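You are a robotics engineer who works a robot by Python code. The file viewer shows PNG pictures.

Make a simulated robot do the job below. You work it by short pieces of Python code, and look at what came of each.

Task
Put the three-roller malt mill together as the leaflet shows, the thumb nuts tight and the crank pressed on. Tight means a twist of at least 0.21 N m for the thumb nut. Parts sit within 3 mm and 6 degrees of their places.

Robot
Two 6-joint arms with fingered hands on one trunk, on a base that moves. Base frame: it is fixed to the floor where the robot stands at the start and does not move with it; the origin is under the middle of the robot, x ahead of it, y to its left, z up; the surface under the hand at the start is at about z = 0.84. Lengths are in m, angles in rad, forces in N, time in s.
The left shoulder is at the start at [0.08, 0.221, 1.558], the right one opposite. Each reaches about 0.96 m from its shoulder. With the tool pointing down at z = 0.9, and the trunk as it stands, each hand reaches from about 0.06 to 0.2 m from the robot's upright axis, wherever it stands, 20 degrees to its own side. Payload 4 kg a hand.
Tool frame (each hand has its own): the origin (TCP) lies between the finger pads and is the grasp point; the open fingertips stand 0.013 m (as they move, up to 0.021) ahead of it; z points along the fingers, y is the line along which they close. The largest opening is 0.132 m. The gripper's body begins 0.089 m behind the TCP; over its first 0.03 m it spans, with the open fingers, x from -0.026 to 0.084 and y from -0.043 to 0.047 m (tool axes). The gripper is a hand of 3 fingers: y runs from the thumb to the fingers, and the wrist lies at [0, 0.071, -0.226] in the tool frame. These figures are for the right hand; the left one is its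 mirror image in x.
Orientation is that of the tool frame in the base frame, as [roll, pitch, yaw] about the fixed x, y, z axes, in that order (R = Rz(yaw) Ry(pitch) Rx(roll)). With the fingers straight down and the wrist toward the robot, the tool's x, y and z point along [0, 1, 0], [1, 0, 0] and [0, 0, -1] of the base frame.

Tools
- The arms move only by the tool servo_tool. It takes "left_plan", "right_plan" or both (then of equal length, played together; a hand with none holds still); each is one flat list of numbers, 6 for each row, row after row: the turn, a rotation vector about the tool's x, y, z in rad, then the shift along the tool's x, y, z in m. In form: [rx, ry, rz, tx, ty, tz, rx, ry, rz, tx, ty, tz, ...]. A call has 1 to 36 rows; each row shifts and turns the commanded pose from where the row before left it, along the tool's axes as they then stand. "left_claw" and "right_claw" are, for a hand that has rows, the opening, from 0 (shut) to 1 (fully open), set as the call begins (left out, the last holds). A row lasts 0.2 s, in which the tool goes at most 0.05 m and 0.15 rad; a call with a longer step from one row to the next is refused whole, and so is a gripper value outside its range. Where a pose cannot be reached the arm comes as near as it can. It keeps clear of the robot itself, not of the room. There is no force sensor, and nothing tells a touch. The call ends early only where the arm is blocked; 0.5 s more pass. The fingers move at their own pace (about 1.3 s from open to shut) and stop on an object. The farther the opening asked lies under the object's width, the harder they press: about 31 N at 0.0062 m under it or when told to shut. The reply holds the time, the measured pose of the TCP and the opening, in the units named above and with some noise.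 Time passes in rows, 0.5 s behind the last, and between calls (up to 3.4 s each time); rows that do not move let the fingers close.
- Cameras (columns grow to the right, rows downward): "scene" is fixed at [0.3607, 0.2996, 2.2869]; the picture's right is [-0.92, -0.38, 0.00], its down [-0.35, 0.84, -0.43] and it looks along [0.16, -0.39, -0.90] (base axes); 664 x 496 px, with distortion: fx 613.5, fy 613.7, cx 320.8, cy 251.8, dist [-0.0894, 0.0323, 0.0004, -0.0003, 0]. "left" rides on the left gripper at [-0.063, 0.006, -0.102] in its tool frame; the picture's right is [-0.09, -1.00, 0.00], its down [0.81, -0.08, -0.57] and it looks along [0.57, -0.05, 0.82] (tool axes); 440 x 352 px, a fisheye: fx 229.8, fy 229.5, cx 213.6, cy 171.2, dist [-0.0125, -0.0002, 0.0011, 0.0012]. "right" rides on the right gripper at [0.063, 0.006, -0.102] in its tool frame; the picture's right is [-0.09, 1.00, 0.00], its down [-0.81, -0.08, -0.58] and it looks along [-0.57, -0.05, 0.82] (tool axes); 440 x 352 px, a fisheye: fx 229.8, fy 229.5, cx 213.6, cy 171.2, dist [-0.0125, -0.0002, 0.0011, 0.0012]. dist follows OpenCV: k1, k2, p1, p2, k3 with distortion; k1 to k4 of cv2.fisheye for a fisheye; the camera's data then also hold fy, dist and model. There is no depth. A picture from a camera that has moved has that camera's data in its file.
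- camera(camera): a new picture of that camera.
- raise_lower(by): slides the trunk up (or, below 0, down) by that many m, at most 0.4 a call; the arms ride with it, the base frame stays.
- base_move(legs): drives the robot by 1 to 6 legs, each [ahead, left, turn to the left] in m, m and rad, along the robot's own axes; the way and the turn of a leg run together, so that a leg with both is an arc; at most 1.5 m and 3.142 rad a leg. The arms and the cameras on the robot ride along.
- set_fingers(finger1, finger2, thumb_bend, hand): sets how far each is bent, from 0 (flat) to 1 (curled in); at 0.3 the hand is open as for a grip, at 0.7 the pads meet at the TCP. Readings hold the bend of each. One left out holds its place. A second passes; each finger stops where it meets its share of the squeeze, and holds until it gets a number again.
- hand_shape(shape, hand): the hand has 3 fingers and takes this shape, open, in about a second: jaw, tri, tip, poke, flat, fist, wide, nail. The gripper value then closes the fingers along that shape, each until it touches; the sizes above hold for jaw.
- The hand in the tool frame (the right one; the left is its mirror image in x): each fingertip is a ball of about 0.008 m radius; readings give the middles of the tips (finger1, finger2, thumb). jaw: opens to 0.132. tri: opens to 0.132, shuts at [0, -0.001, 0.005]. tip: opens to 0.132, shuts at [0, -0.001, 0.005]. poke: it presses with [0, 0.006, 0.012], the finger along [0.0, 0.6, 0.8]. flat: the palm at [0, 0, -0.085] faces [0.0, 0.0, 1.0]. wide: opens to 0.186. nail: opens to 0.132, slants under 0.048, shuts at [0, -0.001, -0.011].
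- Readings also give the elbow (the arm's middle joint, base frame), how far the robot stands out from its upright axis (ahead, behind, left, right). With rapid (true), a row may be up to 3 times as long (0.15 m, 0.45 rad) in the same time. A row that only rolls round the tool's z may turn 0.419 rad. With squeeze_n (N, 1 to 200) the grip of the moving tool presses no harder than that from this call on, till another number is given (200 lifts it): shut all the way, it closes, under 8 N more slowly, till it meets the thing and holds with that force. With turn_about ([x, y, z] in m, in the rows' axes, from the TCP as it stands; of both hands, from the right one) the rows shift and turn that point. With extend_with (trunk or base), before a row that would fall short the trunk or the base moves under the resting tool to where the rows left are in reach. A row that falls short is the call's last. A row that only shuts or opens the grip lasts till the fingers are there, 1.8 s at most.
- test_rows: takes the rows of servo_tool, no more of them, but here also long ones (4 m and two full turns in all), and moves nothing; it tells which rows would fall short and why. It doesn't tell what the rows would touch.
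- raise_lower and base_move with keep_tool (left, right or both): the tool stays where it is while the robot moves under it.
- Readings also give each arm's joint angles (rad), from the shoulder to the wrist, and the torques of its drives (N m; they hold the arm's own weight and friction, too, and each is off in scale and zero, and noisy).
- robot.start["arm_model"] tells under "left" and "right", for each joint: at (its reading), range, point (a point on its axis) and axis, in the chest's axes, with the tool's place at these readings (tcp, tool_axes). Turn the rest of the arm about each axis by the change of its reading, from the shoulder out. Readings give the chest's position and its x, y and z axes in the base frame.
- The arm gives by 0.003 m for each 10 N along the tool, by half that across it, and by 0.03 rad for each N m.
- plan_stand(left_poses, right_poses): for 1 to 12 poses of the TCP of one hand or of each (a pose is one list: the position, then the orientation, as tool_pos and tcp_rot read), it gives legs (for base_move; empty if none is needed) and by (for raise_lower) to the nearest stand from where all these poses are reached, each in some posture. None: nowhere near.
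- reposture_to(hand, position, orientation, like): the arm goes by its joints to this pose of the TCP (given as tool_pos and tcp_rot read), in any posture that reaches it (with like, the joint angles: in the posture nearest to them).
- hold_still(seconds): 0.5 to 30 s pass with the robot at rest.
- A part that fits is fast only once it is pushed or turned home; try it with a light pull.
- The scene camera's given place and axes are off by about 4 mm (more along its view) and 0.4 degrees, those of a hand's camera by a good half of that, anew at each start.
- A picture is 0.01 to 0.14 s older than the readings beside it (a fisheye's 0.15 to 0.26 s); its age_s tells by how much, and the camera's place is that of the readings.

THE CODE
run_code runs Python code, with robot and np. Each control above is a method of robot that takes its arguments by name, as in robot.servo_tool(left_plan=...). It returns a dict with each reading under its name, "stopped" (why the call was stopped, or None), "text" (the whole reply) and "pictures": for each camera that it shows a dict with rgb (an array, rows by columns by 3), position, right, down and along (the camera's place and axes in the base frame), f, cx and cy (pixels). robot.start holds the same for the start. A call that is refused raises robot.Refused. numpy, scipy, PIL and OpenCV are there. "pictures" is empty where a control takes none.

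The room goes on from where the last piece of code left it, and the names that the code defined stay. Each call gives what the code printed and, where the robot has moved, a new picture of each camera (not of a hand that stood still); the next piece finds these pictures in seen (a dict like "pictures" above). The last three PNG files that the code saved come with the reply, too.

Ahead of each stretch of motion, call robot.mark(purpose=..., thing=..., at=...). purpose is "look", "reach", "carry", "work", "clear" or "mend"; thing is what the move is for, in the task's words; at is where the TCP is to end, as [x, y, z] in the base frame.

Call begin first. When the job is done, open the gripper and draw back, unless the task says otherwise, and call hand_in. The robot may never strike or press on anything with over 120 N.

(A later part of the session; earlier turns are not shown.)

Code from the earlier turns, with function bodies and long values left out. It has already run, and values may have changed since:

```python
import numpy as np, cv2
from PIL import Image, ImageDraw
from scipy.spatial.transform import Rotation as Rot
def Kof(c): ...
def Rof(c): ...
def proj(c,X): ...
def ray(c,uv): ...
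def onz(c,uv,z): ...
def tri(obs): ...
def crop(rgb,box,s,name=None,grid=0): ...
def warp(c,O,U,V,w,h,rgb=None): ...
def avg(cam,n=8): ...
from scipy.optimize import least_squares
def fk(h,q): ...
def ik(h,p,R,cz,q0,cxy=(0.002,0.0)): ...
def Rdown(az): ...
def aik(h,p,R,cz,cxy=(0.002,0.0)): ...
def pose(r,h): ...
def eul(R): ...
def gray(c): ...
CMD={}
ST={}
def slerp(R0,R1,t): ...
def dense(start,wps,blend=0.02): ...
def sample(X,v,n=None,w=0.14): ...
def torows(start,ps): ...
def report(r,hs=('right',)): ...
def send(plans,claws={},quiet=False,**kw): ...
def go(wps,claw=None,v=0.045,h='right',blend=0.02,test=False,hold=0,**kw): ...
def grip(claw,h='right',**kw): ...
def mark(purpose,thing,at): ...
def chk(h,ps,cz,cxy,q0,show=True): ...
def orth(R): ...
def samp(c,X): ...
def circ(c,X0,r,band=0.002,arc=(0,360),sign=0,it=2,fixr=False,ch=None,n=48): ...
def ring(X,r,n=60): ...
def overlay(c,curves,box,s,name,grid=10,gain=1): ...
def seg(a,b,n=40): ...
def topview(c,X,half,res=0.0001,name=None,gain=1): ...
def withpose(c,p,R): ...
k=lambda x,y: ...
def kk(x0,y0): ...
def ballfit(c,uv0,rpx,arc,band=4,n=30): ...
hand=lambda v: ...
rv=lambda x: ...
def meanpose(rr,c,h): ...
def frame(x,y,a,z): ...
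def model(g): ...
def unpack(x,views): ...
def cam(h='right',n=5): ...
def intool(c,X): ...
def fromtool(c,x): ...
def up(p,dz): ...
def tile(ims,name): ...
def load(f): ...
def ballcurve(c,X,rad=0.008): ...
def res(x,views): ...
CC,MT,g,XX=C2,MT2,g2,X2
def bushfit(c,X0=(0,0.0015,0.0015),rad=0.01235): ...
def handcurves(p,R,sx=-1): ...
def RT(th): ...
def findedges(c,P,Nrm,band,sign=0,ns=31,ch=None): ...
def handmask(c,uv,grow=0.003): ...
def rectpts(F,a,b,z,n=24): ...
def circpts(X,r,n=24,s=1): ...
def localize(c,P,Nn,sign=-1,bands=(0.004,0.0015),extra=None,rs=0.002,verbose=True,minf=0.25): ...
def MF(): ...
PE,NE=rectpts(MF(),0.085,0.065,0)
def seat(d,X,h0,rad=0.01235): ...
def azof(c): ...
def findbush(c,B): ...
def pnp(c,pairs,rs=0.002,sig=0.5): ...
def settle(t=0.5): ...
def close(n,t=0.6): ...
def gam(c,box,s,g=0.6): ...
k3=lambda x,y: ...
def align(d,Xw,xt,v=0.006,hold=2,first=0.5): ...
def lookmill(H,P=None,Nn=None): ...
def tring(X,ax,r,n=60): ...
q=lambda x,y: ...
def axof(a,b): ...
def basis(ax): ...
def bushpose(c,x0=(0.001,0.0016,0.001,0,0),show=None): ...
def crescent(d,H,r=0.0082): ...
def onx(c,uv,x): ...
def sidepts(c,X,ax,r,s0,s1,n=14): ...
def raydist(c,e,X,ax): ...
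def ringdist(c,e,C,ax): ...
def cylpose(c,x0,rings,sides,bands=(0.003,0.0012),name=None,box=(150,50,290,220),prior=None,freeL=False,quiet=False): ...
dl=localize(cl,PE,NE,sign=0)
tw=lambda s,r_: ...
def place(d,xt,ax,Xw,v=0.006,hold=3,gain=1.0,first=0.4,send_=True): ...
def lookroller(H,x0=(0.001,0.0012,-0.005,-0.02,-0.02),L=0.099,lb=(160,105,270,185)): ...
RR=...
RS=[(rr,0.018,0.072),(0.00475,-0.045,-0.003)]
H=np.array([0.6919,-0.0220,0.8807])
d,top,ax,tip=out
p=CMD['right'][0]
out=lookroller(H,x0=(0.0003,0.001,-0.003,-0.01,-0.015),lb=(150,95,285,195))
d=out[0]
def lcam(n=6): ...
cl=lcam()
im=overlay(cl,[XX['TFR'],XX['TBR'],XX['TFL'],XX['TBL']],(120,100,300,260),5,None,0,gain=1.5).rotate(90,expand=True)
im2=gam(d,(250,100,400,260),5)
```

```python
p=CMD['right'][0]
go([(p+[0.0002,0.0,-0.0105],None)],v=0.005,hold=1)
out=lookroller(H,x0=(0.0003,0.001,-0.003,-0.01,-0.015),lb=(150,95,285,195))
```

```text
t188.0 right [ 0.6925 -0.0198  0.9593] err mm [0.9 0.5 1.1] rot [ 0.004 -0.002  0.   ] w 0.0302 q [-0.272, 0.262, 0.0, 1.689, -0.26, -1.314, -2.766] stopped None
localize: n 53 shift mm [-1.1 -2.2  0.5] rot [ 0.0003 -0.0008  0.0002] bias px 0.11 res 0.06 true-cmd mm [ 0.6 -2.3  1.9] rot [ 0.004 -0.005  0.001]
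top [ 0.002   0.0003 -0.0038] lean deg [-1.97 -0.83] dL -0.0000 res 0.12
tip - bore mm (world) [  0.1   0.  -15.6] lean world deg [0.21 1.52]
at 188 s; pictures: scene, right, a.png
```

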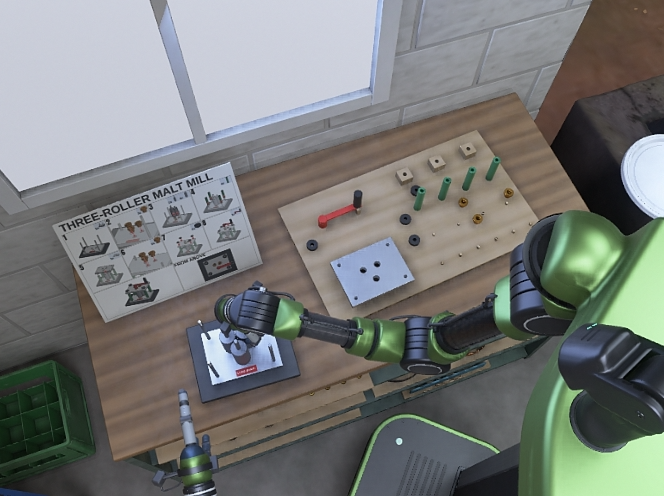

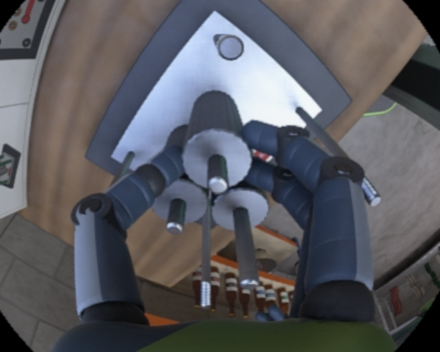

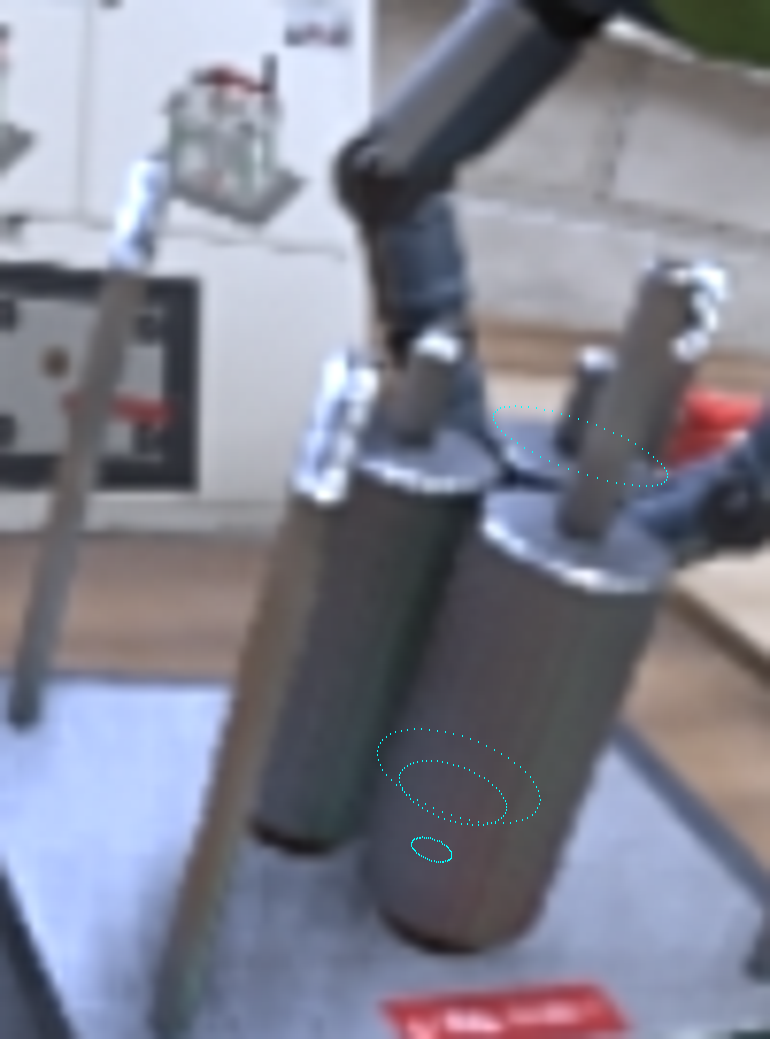

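```python
p=CMD['right'][0]
go([(p+[0,-0.0003,-0.0022],None)],v=0.005,hold=0)
S=[np.array([0.436,-0.5335,0.9445]),np.array([0.385,-0.589,0.9445]),np.array([0.334,-0.642,0.9445]),np.array([0.282,-0.699,0.9445])]
mark('clear','idler roller',up(p,0.085))
grip(0.32)
c=cam('right'); d=localize(c,PE,NE)
xt,ax=cylpose(d,(0.0003,0.001,-0.002,-0.0,-0.0),RR,RS,name='b.png'); print('roller top world',fromtool(d,xt))
cl=lcam()
im=overlay(cl,[ring(up(XX[k],0.088),0.0187) for k in('HL','HR','HF')],(140,95,285,205),6,None,0,gain=1.5).rotate(90,expand=True); im.save('a.png')
```

```text
t188.7 right [ 0.6926 -0.0202  0.9589] err mm [1.  0.4 2.9] rot [ 0.004 -0.004  0.   ] w 0.0302 q [-0.272, 0.258, 0.0, 1.689, -0.258, -1.311, -2.766] stopped None
t189.8 right [ 0.6931 -0.0208  0.9578] err mm [ 1.5 -0.2  1.8] rot [ 0.004 -0.004  0.001] w 0.0441 q [-0.272, 0.26, 0.0, 1.686, -0.26, -1.309, -2.766] stopped None
localize: n 50 shift mm [-1.3 -0.7 -0.9] rot [-0.0006  0.0007  0.0013] bias px 0.10 res 0.06 true-cmd mm [-0.  -1.4  1.3] rot [ 0.003 -0.005  0.002]
top [ 0.0008  0.0003 -0.0035] lean deg [-0.61 -0.84] dL -0.0000 res 0.15
roller top world [ 0.6912 -0.0227  0.9609]
at 190 s; pictures: scene, right, b.png, a.png
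```

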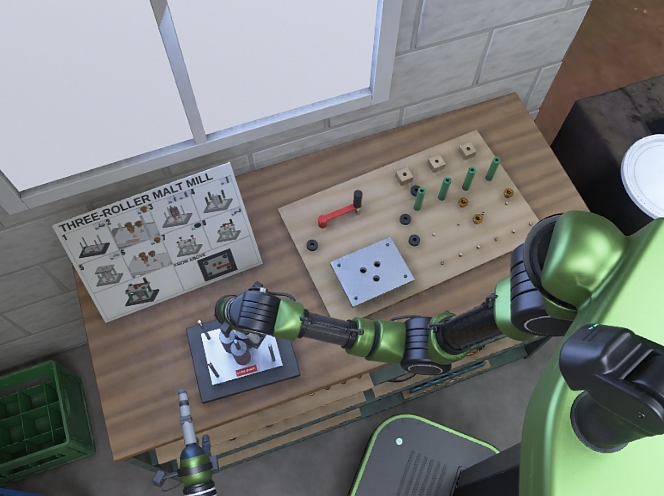

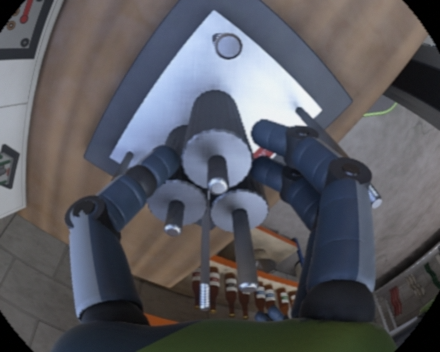

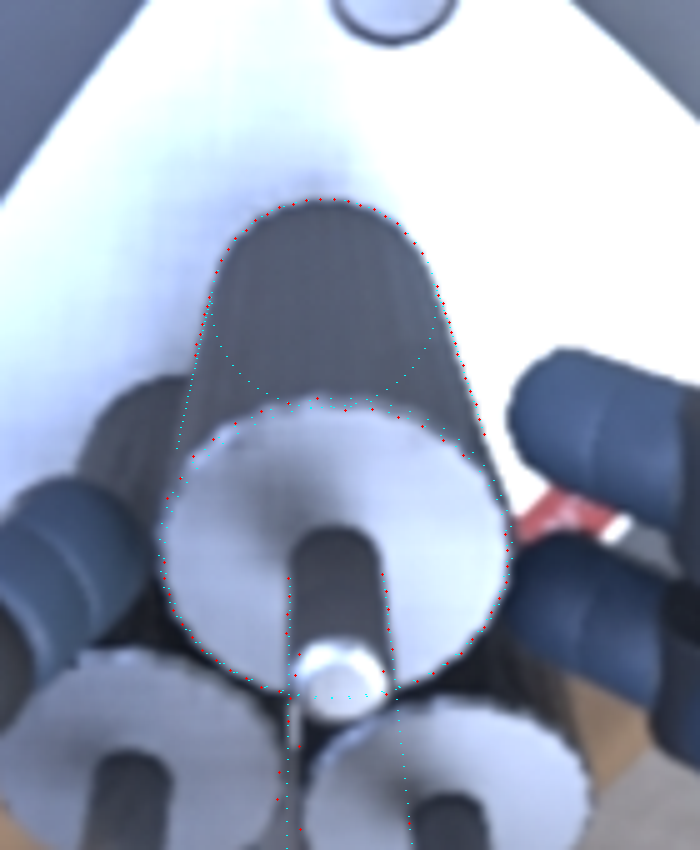

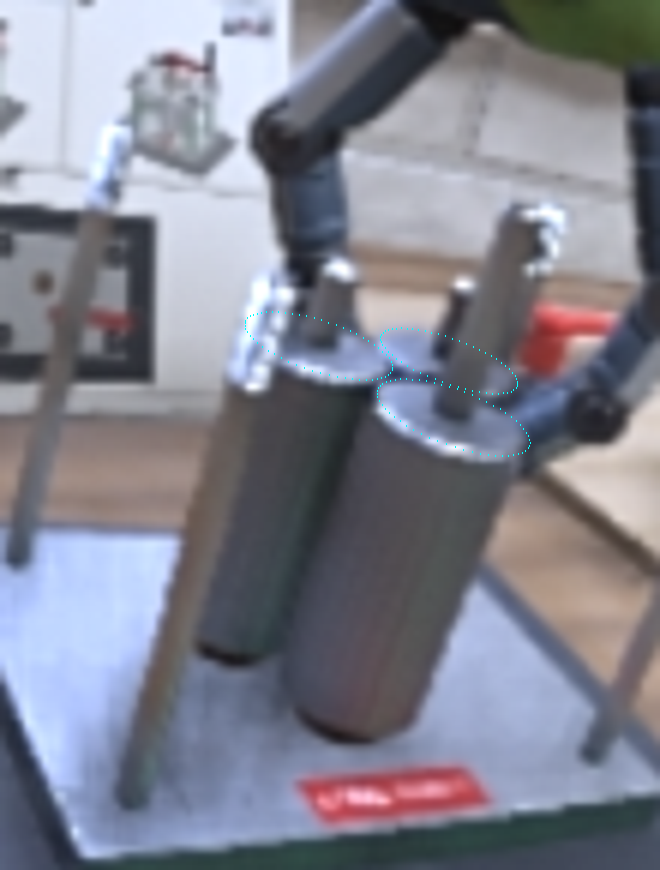

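```python
p=CMD['right'][0]
Wc=[(np.r_[p[:2],1.035],None),(np.r_[p[:2]+[-0.015,-0.03],1.055],None)]
hs=up(S[0],0.018)-np.array([0.001,0,0])
W=Wc+[(np.array([0.47,-0.47,1.03]),Rdown(80)),(up(hs,0.03),Rdown(72)),(hs,Rdown(72))]
ps=sample(dense(CMD['right'],[(up(p,0.02),None)]),0.012)[:-1]
ps2=sample(dense(ps[-1],W),0.045); ps=ps+ps2+[ps2[-1]]*2
t=robot.test_rows(right_plan=torows(CMD['right'],ps)); print(len(ps),t['text'])
if 'every row' in t['text']:
    k=next(i for i,q in enumerate(ps) if q[0][2]>1.05)
    mark('reach','green sleeve',up(S[0],-0.004))
    send({'right':ps},{'right':0.30})
    c=cam('right'); crop(c['rgb'],(110,30,330,230),4,'a.png',20)
```

```text
23 every row is in reach
right fingertips at the last pose, as now bent (base frame): [[0.434, -0.502, 0.958], [0.456, -0.51, 0.958], [0.426, -0.564, 0.959]]
t195.1 right [ 0.4348 -0.5347  0.9628] err mm [-0.2 -1.2  0.3] rot [-0.002 -0.004  0.004] w 0.0391 q [0.869, 0.183, 0.0, 1.805, -0.572, -1.564, -2.253] stopped None
at 195 s; pictures: scene, right, a.png
```

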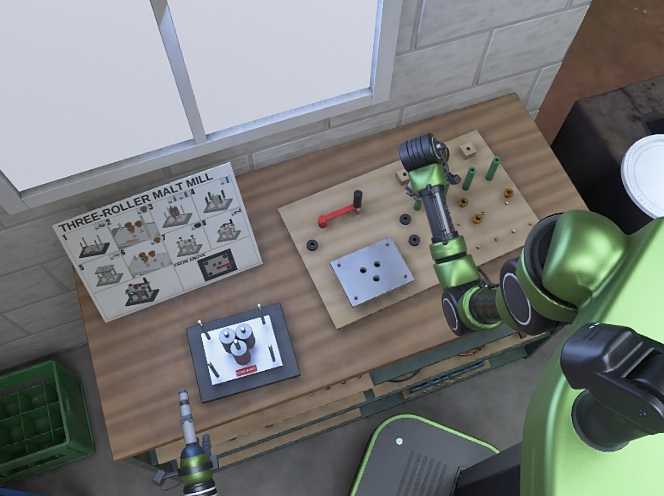

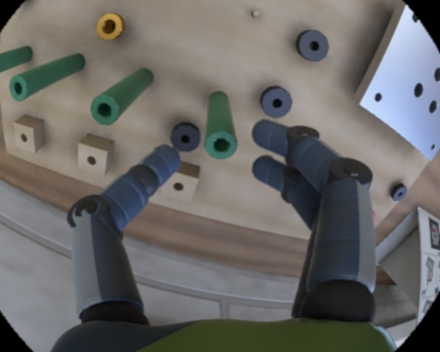

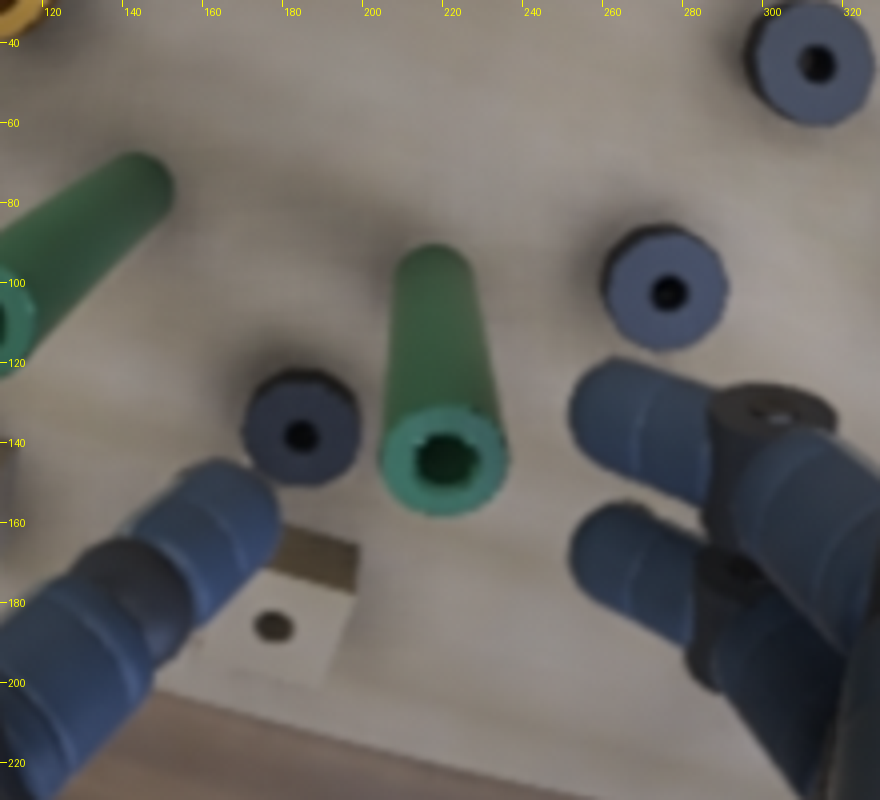

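```python
X=onz(c,[220.3,144.3],0.9445)
X,r,e=circ(c,X,0.0097,band=0.0015,arc=(0,360),ch=(1,-1,-0.3)); print(X,r,e,intool(c,X))
Xb,rb,e=circ(c,X,0.0045,band=0.0015,ch=(0,1,1)); print(Xb,rb,e)
from collections import OrderedDict
def sleevepose(c,x0,r=0.0097,L=0.0895,name=None,freeR=False,freeL=False,box=(180,75,265,190),quiet=False,xprior=None):
    cT=withpose(c,*MT['right']); x=np.r_[np.array(x0,float),r,L]; chs=(1,-1,0)
    for band in (0.003,0.0012,0.001):
        ax=axof(*x[3:5]); a,b=basis(ax); O=[]
        def rg(s,an,ch,bd):
            t=np.radians(an); dn=np.outer(np.cos(t),a)+np.outer(np.sin(t),b)
            e,w=findedges(cT,x[:3]+ax*s+x[5]*dn,dn,bd,ch=ch); return e[w>0.4*np.percentile(w,60)]
        e0=rg(0,np.linspace(95,265,26),chs,band); e0b=rg(0,np.linspace(-60,60,14),(0,-.5,-1),min(band,0.0012))
        e1=rg(x[6],np.linspace(-70,70,22),chs,band*1.4)
        P,Nn=sidepts(cT,x[:3],ax,x[5],0.022,x[6]-0.004,20); e2,w=findedges(cT,P,Nn,band*1.2,ch=chs); e2=e2[w>0.4*np.percentile(w,60)]
        def f(x):
            ax=axof(*x[3:5]); o=np.r_[ringdist(cT,np.r_[e0,e0b],x[:3],ax)-x[5],ringdist(cT,e1,x[:3]+ax*x[6],ax)-x[5],raydist(cT,e2,x[:3],ax)-x[5]]/0.00015
            return np.r_[o,(x[5]-r)/(0.01 if freeR else 1e-6),(x[6]-L)/(0.01 if freeL else 1e-6),[] if xprior is None else xprior(x)]
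        s=least_squares(f,x,loss='cauchy',x_scale=[1e-3]*3+[.01]*2+[1e-4,1e-3]); x=s.x
    ax=axof(*x[3:5]); tip=x[:3]+ax*x[6]
    if not quiet: print('top',x[:3].round(4),'lean',np.degrees(x[3:5]).round(2),'r %.5f L %.4f'%(x[5],x[6]),'bottom',tip.round(4),'res %.2f'%(np.median(abs(s.fun))*.15))
    if name is not None:
        im=overlay(cT,[tring(x[:3],ax,x[5]),tring(tip,ax,x[5])],box,7,None,0,gain=1.3); dr=ImageDraw.Draw(im)
        for u,v in (np.r_[e0,e0b,e1,e2]+.5-np.array(box[:2]))*7: dr.ellipse([u-1,v-1,u+1,v+1],fill=(255,0,0))
        name.append(im) if isinstance(name,list) else im.save(name)
    return x[:3],ax,tip,x
xt=intool(c,X); dn_=c['tp'][1].T@np.array([0,0,-1.])
o=sleevepose(c,np.r_[xt,0,0],name='a.png',freeR=True,freeL=True,xprior=lambda x:np.r_[(x[2]-xt[2])/0.00005,(axof(*x[3:5])-dn_)[:2]/0.0002])
o=sleevepose(c,np.r_[xt,0,0],r=o[3][5],L=o[3][6])
```

```text
[ 0.4368 -0.5324  0.9445] 0.009375029924969058 0.10272613389663002 [-0.0014  0.0026  0.0188]
[ 0.4368 -0.532   0.9445] 0.00446758959887385 0.1133499145234424
top [-0.0017  0.0027  0.0188] lean [0.21 0.03] r 0.00954 L 0.0904 bottom [-0.0014  0.0028  0.1092] res 0.10
top [-0.0017  0.0027  0.0188] lean [0.22 0.03] r 0.00954 L 0.0904 bottom [-0.0014  0.0027  0.1092] res 0.10
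at 195 s; pictures: a.png
```

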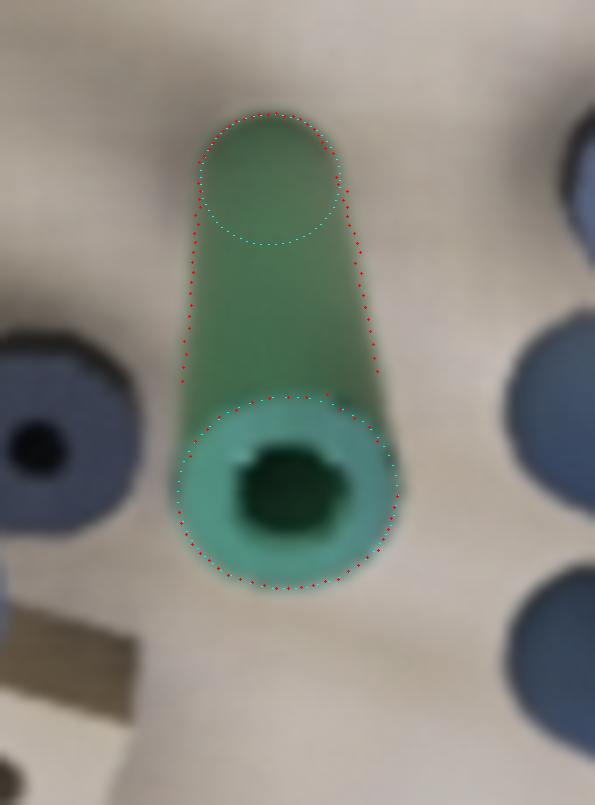

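```python
SR,SL=0.00954,0.0902
X=fromtool(c,o[0])
align(c,X,[0.0001,0.002,-0.005],v=0.012,hold=0)
close(15)
c=cam('right')
o=sleevepose(c,(0.0003,0.002,-0.005,0,0),SR,SL,name='a.png')
print(fromtool(c,o[0]),fromtool(c,o[2]))
for k in ('TBL','TBR','TFL','TFR'): print(k,XX[k],XX['F'+k[1:]])
```

```text
move mm [  2.    0.1 -23.8]
t196.2 right [ 0.4378 -0.5338  0.9407] err mm [ 0.8 -0.4  2. ] rot [ 0.    -0.004  0.004] w 0.0391 q [0.862, 0.169, 0.0, 1.752, -0.576, -1.513, -2.211] stopped None
w 0.0089 [[0.0128, 0.0146, 0.0054], [-0.0127, 0.0137, 0.0049], [0.0007, -0.0114, 0.0036]]
top [ 0.      0.0051 -0.006 ] lean [ 0.14 -4.18] r 0.00954 L 0.0902 bottom [ 0.0002 -0.0015  0.0839] res 0.12
[ 0.4393 -0.5284  0.9457] [ 0.4373 -0.5346  0.8557]
TBL [0.7829 0.0039 0.9974] [0.7829 0.0039 0.8732]
TBR [ 0.6766 -0.0813  0.9974] [ 0.6766 -0.0813  0.8732]
TFL [0.7227 0.0789 0.9974] [0.7227 0.0789 0.8732]
TFR [ 0.6165 -0.0063  0.9974] [ 0.6165 -0.0063  0.8732]
at 199 s; pictures: scene, right, a.png
```

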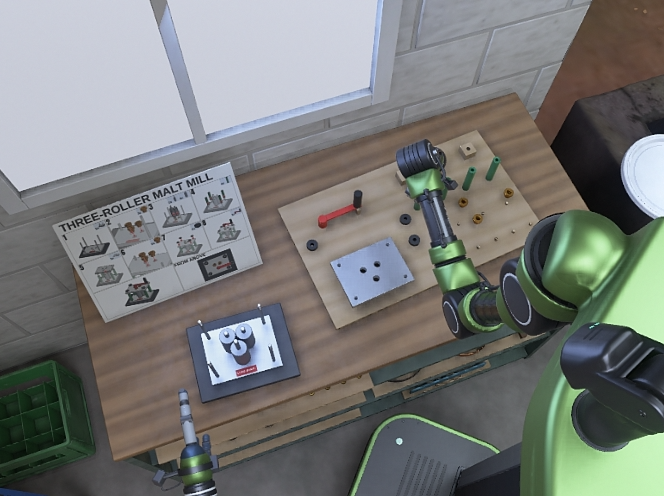

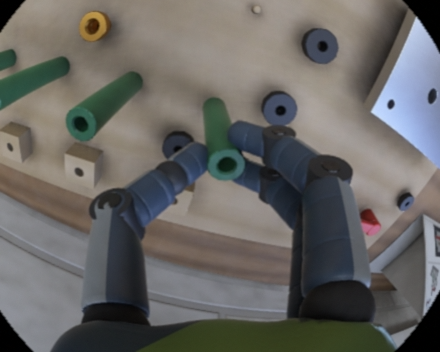

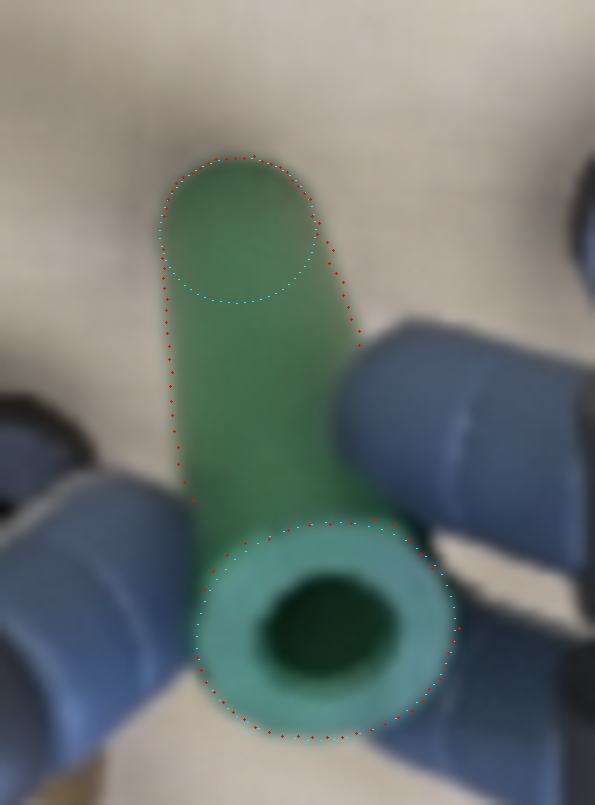

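```python
cl=lcam(10)
ims=[]
for k in ('TBL','TFL','TBR','TFR'):
    u,v=proj(cl,up(XX[k],-0.015)).round().astype(int)
    P,Nn=sidepts(cl,XX[k],np.array([0,0,-1.]),0.004,0,0.02,8); P2,_=sidepts(cl,XX[k],np.array([0,0,-1.]),0.003,0.026,0.05,8)
    ims.append(overlay(cl,[ring(XX[k],0.004,16),P,P2],(u-28,v-14,u+28,v+14),12,None,0,gain=1.0).rotate(90,expand=True))
tile(ims,'a.png')
overlay(cl,[PE],(110,80,330,290),4,None,0,gain=1.2).rotate(90,expand=True).save('b.png')
```

```text
at 199 s; pictures: a.png, b.png
```

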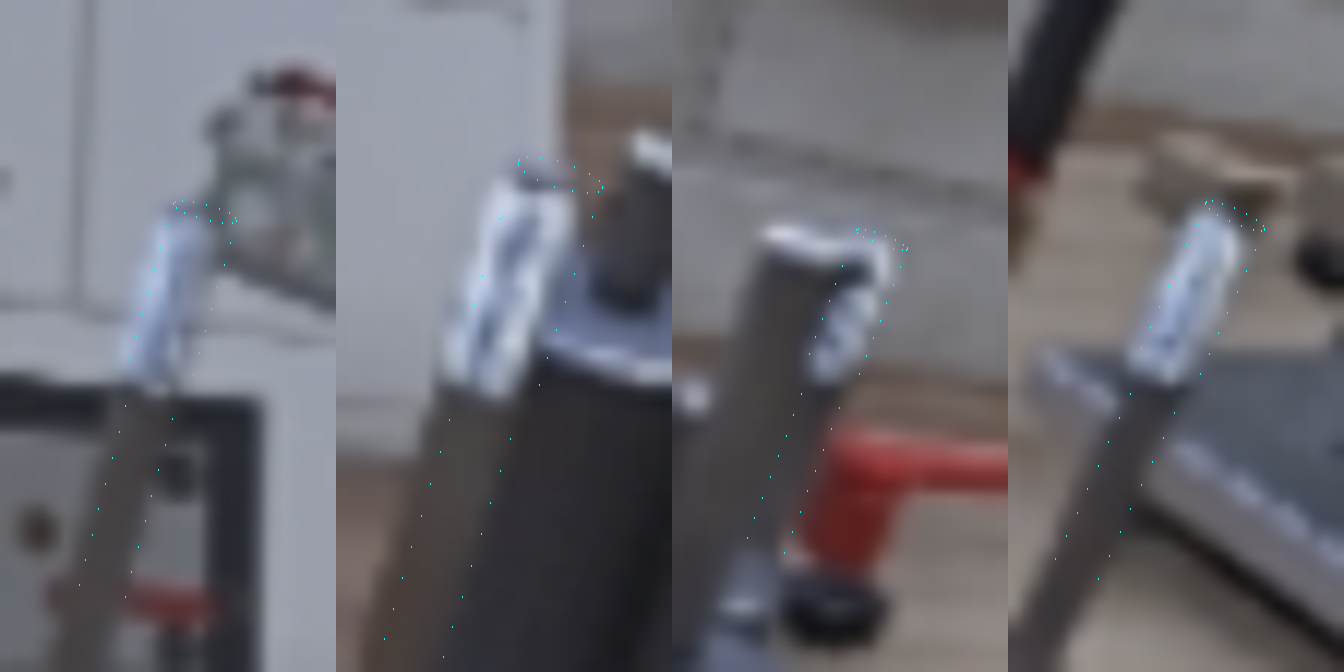

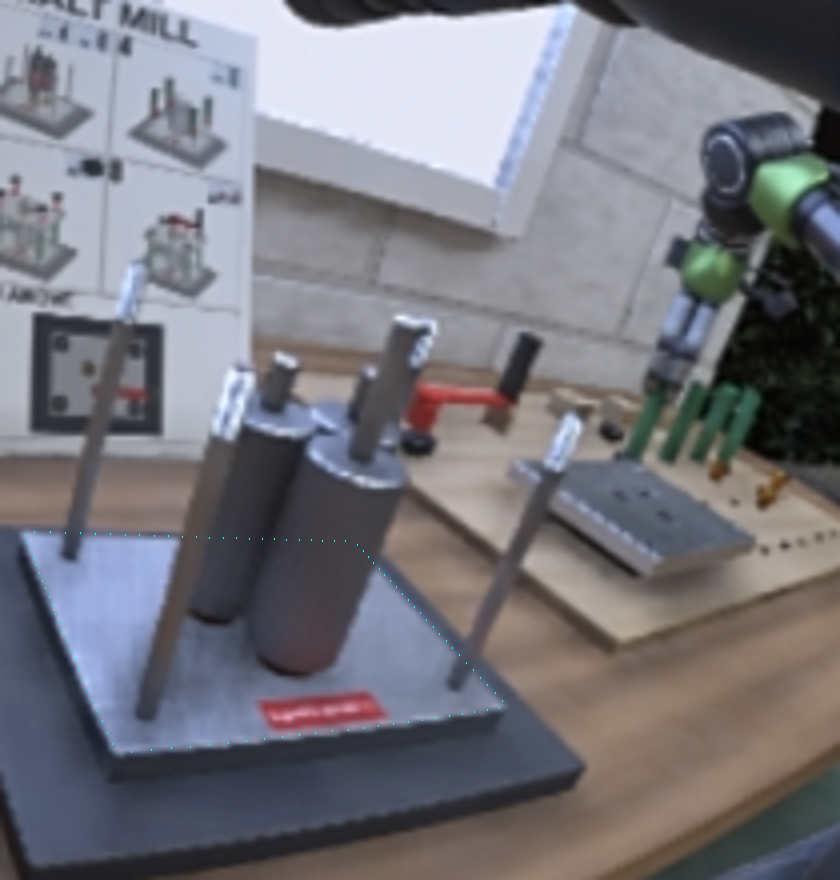

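```python
def upright(R,ax):
    "turn R so that the part's axis ax (tool frame) points straight down"
    a=R@ax; k=np.cross(a,[0,0,-1.]); n=np.linalg.norm(k)
    return R if n<1e-9 else Rot.from_rotvec(k/n*np.arcsin(n)).as_matrix()@R
BIAS=np.array([0.0006,-0.0017,0.001])
def dirv(az): return np.array([np.cos(np.radians(az)),np.sin(np.radians(az)),0])
def play(ps,claw=None,test=True,**kw):
    if test:
        t=robot.test_rows(right_plan=torows(CMD['right'],ps[:36]))
        if 'every row' not in t['text']: print(len(ps),t['text']); raise RuntimeError('not in reach')
    assert len(ps)<=36,len(ps)
    return send({'right':ps},{'right':claw},**kw)
def path(*legs,hold=0):
    "legs: (waypoints, speed, blend); joined without a stop"
    ps=[]; st=CMD['right']
    for i,(W,v,b) in enumerate(legs):
        q=sample(dense(st,W,b),v)
        if i<len(legs)-1 and len(q)>2: q=q[:-1]
        ps+=q; st=ps[-1]
    return ps+[ps[-1]]*hold
top,ax,tip,_=o
p0=CMD['right'][0]
for az in (130,140,150):
    R=upright(Rdown(az),ax); T=up(XX['TBL'],0.007)-dirv(az)*0.016; ph=T-R@tip-BIAS
    W=[(up(p0,0.06),None),(np.array([0.52,-0.42,1.07]),Rdown(85)),(ph-dirv(az)*0.05+[-0.03,-0.04,0.008],R),(ph-dirv(az)*0.03+[0,0,0.004],R),(ph,R)]
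    ps=path(([(up(p0,0.015),None)],0.008,0),(W,0.045,0.02),hold=3)
    print(az,len(ps),ph,robot.test_rows(right_plan=torows(CMD['right'],ps))['text'])
```

```text
130 24 [ 0.7955 -0.0102  1.0872] every row is in reach
right fingertips at the last pose, as now bent (base frame): [[0.777, -0.006, 1.085], [0.796, 0.009, 1.085], [0.803, -0.018, 1.084]]
140 24 [ 0.7981 -0.0076  1.0872] every row is in reach
right fingertips at the last pose, as now bent (base frame): [[0.78, -0.007, 1.085], [0.796, 0.011, 1.085], [0.807, -0.015, 1.084]]
150 25 [ 0.8001 -0.0047  1.0872] every row is in reach
right fingertips at the last pose, as now bent (base frame): [[0.782, -0.008, 1.085], [0.794, 0.013, 1.085], [0.81, -0.01, 1.084]]
at 199 s; pictures: scene
```

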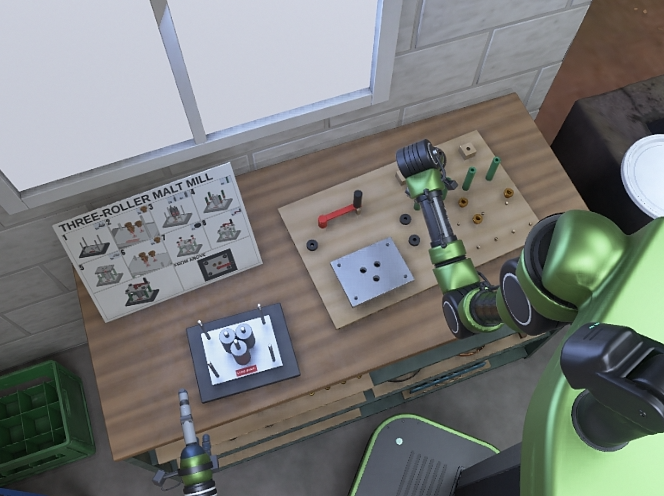

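```python
print(onz(CC['S'],[[105,321],[263,263]],0.84))
az=140
R=upright(Rdown(az),ax); T=up(XX['TBL'],0.007)-dirv(az)*0.016; ph=T-R@tip-BIAS
W=[(up(p0,0.06),None),(np.array([0.52,-0.42,1.07]),Rdown(85)),(ph-dirv(az)*0.03+[-0.03,-0.045,0.008],R),(ph-dirv(az)*0.015+[0,0,0.003],R),(ph,R)]
A,B=onz(CC['S'],[[105,321],[263,263]],0.84); n=np.cross(B-A,[0,0,1]); n/=np.linalg.norm(n)
dd=[abs((w[0]-A)@n) for w in W]; print(np.round(dd,3))
if min(dd)>0.09:
    mark('carry','green sleeve',up(XX['FBL'],0.085))
    play(path(([(up(p0,0.015),None)],0.008,0),(W,0.045,0.02),hold=3))
    c=cam('right',8); d=localize(c,PE,NE); ims=[]
    o=sleevepose(d,np.r_[top,0,-0.07],SR,SL,name=ims)
    ims.append(overlay(d,[ring(XX['TBL'],0.004,24),ring(XX['FBL'],0.004,24)],(190,45,260,130),9,None,0)); tile(ims,'a.png')
```

```text
[[ 1.0539  0.0579  0.84  ]
 [ 0.752  -0.2368  0.84  ]]
[0.008 0.031 0.091 0.117 0.132]
at 199 s; pictures: none, as the robot has not moved
```

```python
LT,res=tri([(CC['S'],[230,162]),(cl,[321.2,143.3])]); print(LT,res)
card=np.array([B+(A-B)*s+(LT-B)*t for s in np.linspace(0,1,30) for t in np.linspace(0,1,30)])
ps=path(([(up(p0,0.015),None)],0.008,0),(W,0.045,0.02),hold=3)
def clear(ps,pts):
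    o=[]
    for p,R in ps:
        Hn=p+np.array([[0,0,0.085],[0,-0.06,-0.03],[0,0.06,-0.03],[-0.04,0,-0.12],[0,-0.045,-0.12],[0.08,0,-0.1]])@R.T
        o.append(np.linalg.norm(Hn[:,None]-pts[None],axis=2).min())
    return min(o)
print(clear(ps,card))
if clear(ps,card)>0.05:
    mark('carry','green sleeve',up(XX['FBL'],0.085))
    play(ps)
    c=cam('right',8); d=localize(c,PE,NE); ims=[]
    o=sleevepose(d,np.r_[top,0,-0.07],SR,SL,name=ims)
    ims.append(overlay(d,[ring(XX['TBL'],0.004,24),ring(XX['FBL'],0.004,24)],(190,45,260,130),9,None,0)); tile(ims,'a.png')
```

```text
[ 0.859  -0.3398  1.1049] [array([-1.1, -0.2]), array([-0.4,  0.7])]
0.14431369826545937
t204.3 right [ 0.7994 -0.0072  1.0894] err mm [1.3 0.4 2.2] rot [-0.    -0.003  0.002] w 0.0087 q [-0.274, 0.735, 0.0, 1.318, -0.504, -1.646, -2.316] stopped None
localize: n 53 shift mm [-0.7 -0.1 -0.9] rot [0.     0.     0.0001] bias px 0.04 res 0.11 true-cmd mm [0.4 0.4 1.4] rot [-0.002 -0.003  0.002]
top [ 0.0025  0.0044 -0.0093] lean [-1.03 -3.43] r 0.00954 L 0.0902 bottom [ 0.0009 -0.001   0.0808] res 0.10
at 204 s; pictures: scene, right, a.png
```

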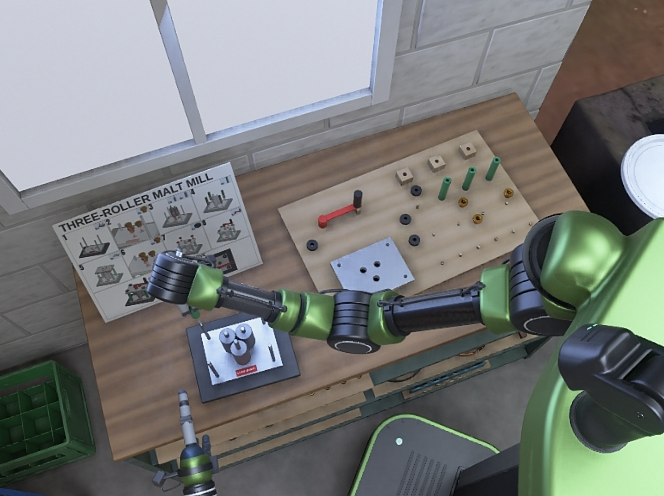

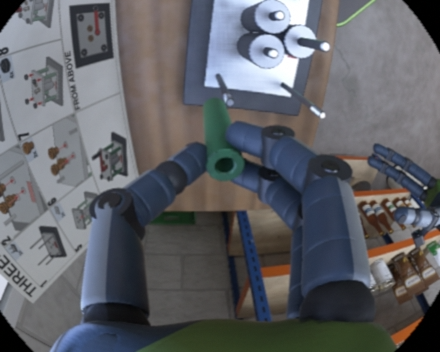

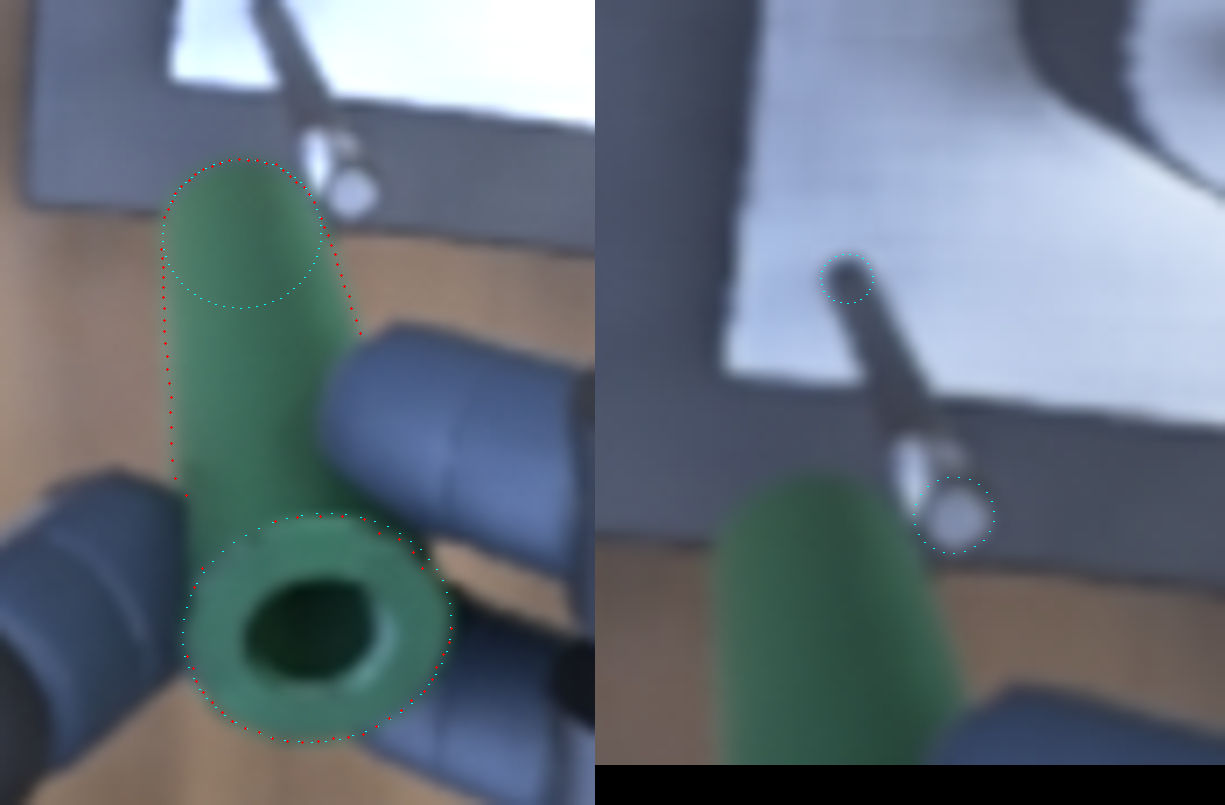

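```python
def gripprior(x): 
    ax=axof(*x[3:5]); return np.array([((x[:3]+ax*(0.005-x[2]))[0]-0.0004)/0.00003])
def looksleeve(k,x0,loc=True):
    c=cam('right',8); d=localize(c,PE,NE) if loc else c; ims=[]
    top,ax,tip,x=sleevepose(d,x0,SR,SL,name=ims,xprior=gripprior)
    tw=fromtool(d,tip); aw=d['tp'][1]@ax
    print('bottom - rod top mm',((tw-XX[k])*1000).round(1),'lean world deg',np.degrees(aw[:2]).round(2))
    cl=lcam(6); u,v=proj(cl,(XX[k]+tw)/2).round().astype(int)
    ims.append(overlay(cl,[ring(XX[k],0.003,16),ring(tw,SR,40)],(u-50,v-30,u+50,v+30),8,None,0,gain=1.3).rotate(90,expand=True))
    tile(ims,'a.png'); return d,top,ax,tip,x[:5]
top,ax,tip,x=sleevepose(d,np.r_[top,0,-0.07],SR,SL,xprior=gripprior)
Xr,r_,e_=circ(d,XX['TBL'],0.003,band=0.0015,sign=-1); print((Xr-XX['TBL'])*1000,r_)
place(d,tip,ax,up((Xr+XX['TBL'])/2,0.003),first=0.1)
d,top,ax,tip,x=looksleeve('TBL',x[:5])
```

```text
top [ 0.0025  0.0044 -0.0092] lean [-1.02 -3.43] r 0.00954 L 0.0902 bottom [ 0.0009 -0.001   0.0808] res 0.10
[-0.0241  0.6205  0.    ] 0.002925737973978354
tip moves mm [-11.6   9.   -7.5] turn deg 1.30
t206.1 right [0.79   0.0043 1.0816] err mm [3.1 1.2 1.9] rot [-0.001  0.002  0.001] w 0.0087 q [-0.304, 0.716, 0.0, 1.328, -0.534, -1.662, -2.306] stopped None
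localize: n 55 shift mm [-1.7 -1.2 -1.2] rot [-0.0002  0.0002  0.0005] bias px 0.04 res 0.11 true-cmd mm [ 0.3 -0.6  0.6] rot [-0.003  0.002  0.001]
top [ 0.0025  0.0045 -0.0092] lean [-0.98 -3.44] r 0.00954 L 0.0902 bottom [ 0.0009 -0.001   0.0808] res 0.10
bottom - rod top mm [-0.5 -0.8  2.2] lean world deg [-0.29 -0.13]
at 206 s; pictures: scene, right, a.png
```

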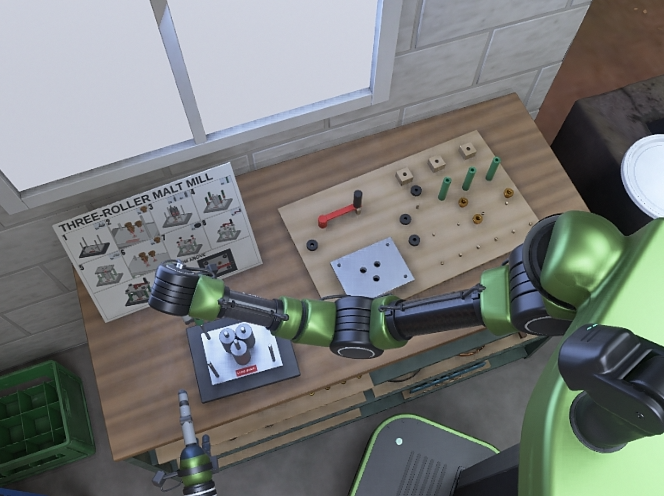

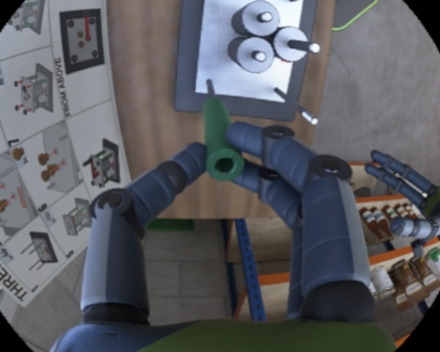

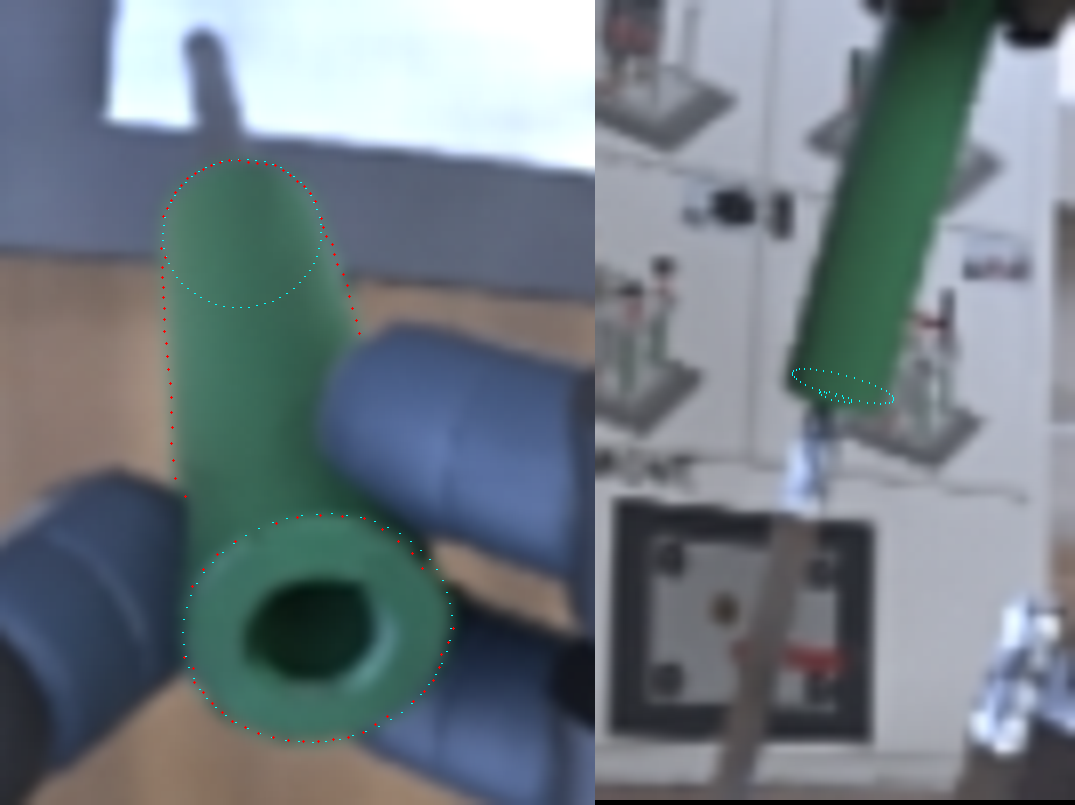

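```python
p=CMD['right'][0]
go([(p+[0.0003,0.0009,-0.0005],None),(p+[0.0003,0.0009,-0.012],None)],v=0.004,blend=0.001,hold=1)
d,top,ax,tip,x=looksleeve('TBL',x)
```

```text
t207.7 right [0.7879 0.005  1.0694] err mm [0.7 1.  1.7] rot [-0.001  0.002  0.001] w 0.0087 q [-0.305, 0.703, 0.0, 1.314, -0.534, -1.641, -2.292] stopped None
localize: n 52 shift mm [-1.4 -1.4 -0.4] rot [0.     0.0001 0.0006] bias px -0.01 res 0.10 true-cmd mm [-0.7 -1.4  1.6] rot [-0.003  0.002  0.002]
top [ 0.0024  0.0045 -0.0092] lean [-0.97 -3.42] r 0.00954 L 0.0902 bottom [ 0.0009 -0.0009  0.0808] res 0.10
bottom - rod top mm [-1.3 -0.7 -8.8] lean world deg [-0.33 -0.08]
at 208 s; pictures: scene, right, a.png
```

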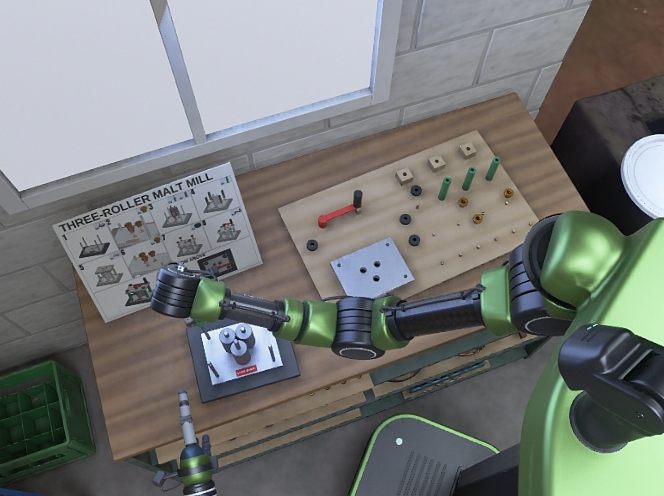

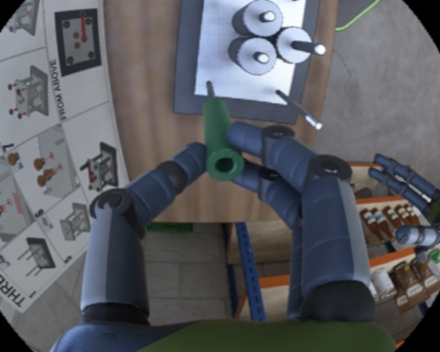

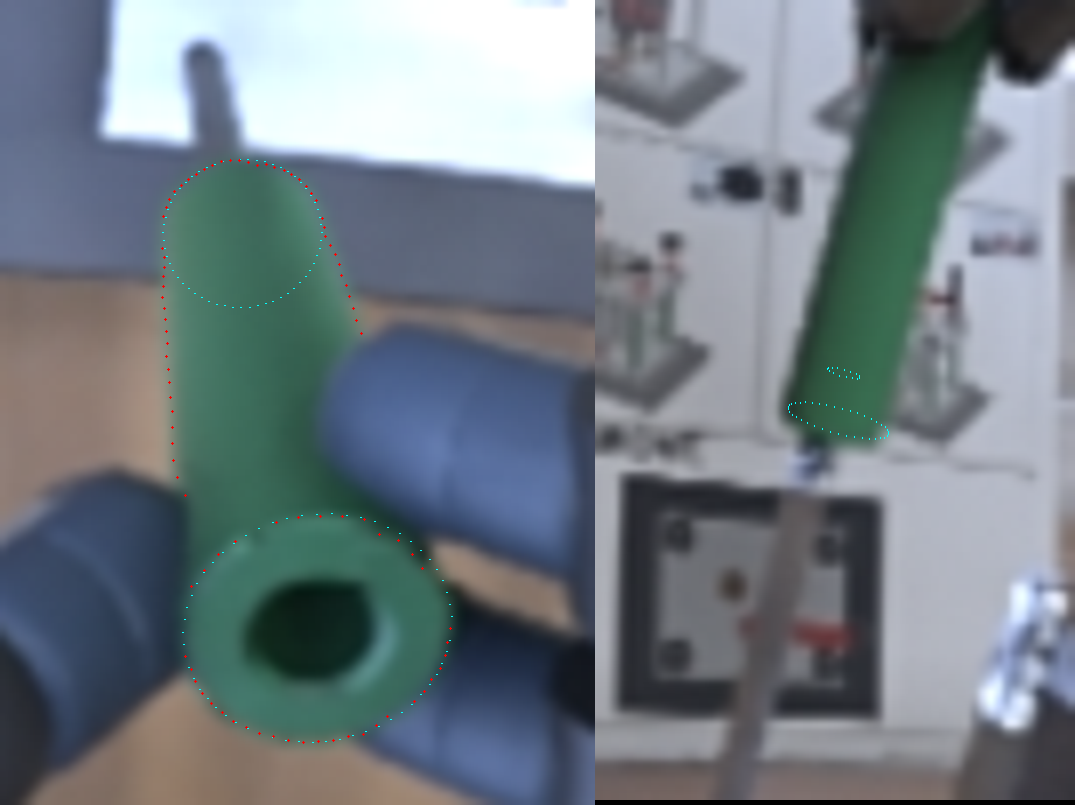

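```python
p=CMD['right'][0]
go([(p+[0.001,0.0006,-0.01],None),(p+[0.001,0.0004,-0.112],None)],v=0.014,blend=0.003,hold=1)
d,top,ax,tip,x=looksleeve('FBL',x)
```

```text
t210.1 right [0.7879 0.0035 0.9588] err mm [-0.3 -0.9  3.1] rot [-0.    -0.002  0.   ] w 0.0094 q [-0.304, 0.635, 0.0, 1.101, -0.541, -1.395, -2.147] stopped None
localize: n 27 shift mm [-0.9 -0.6  1.5] rot [-0.0002  0.0004  0.0009] bias px -0.03 res 0.14 true-cmd mm [-1.3 -2.   4.2] rot [-0.002 -0.002  0.001]
top [ 0.0021  0.0045 -0.0081] lean [-2.51 -3.41] r 0.00954 L 0.0902 bottom [-0.0019 -0.0009  0.0818] res 0.17
bottom - rod top mm [1.2 1.3 4.9] lean world deg [0.91 1.13]
at 210 s; pictures: scene, right, a.png
```

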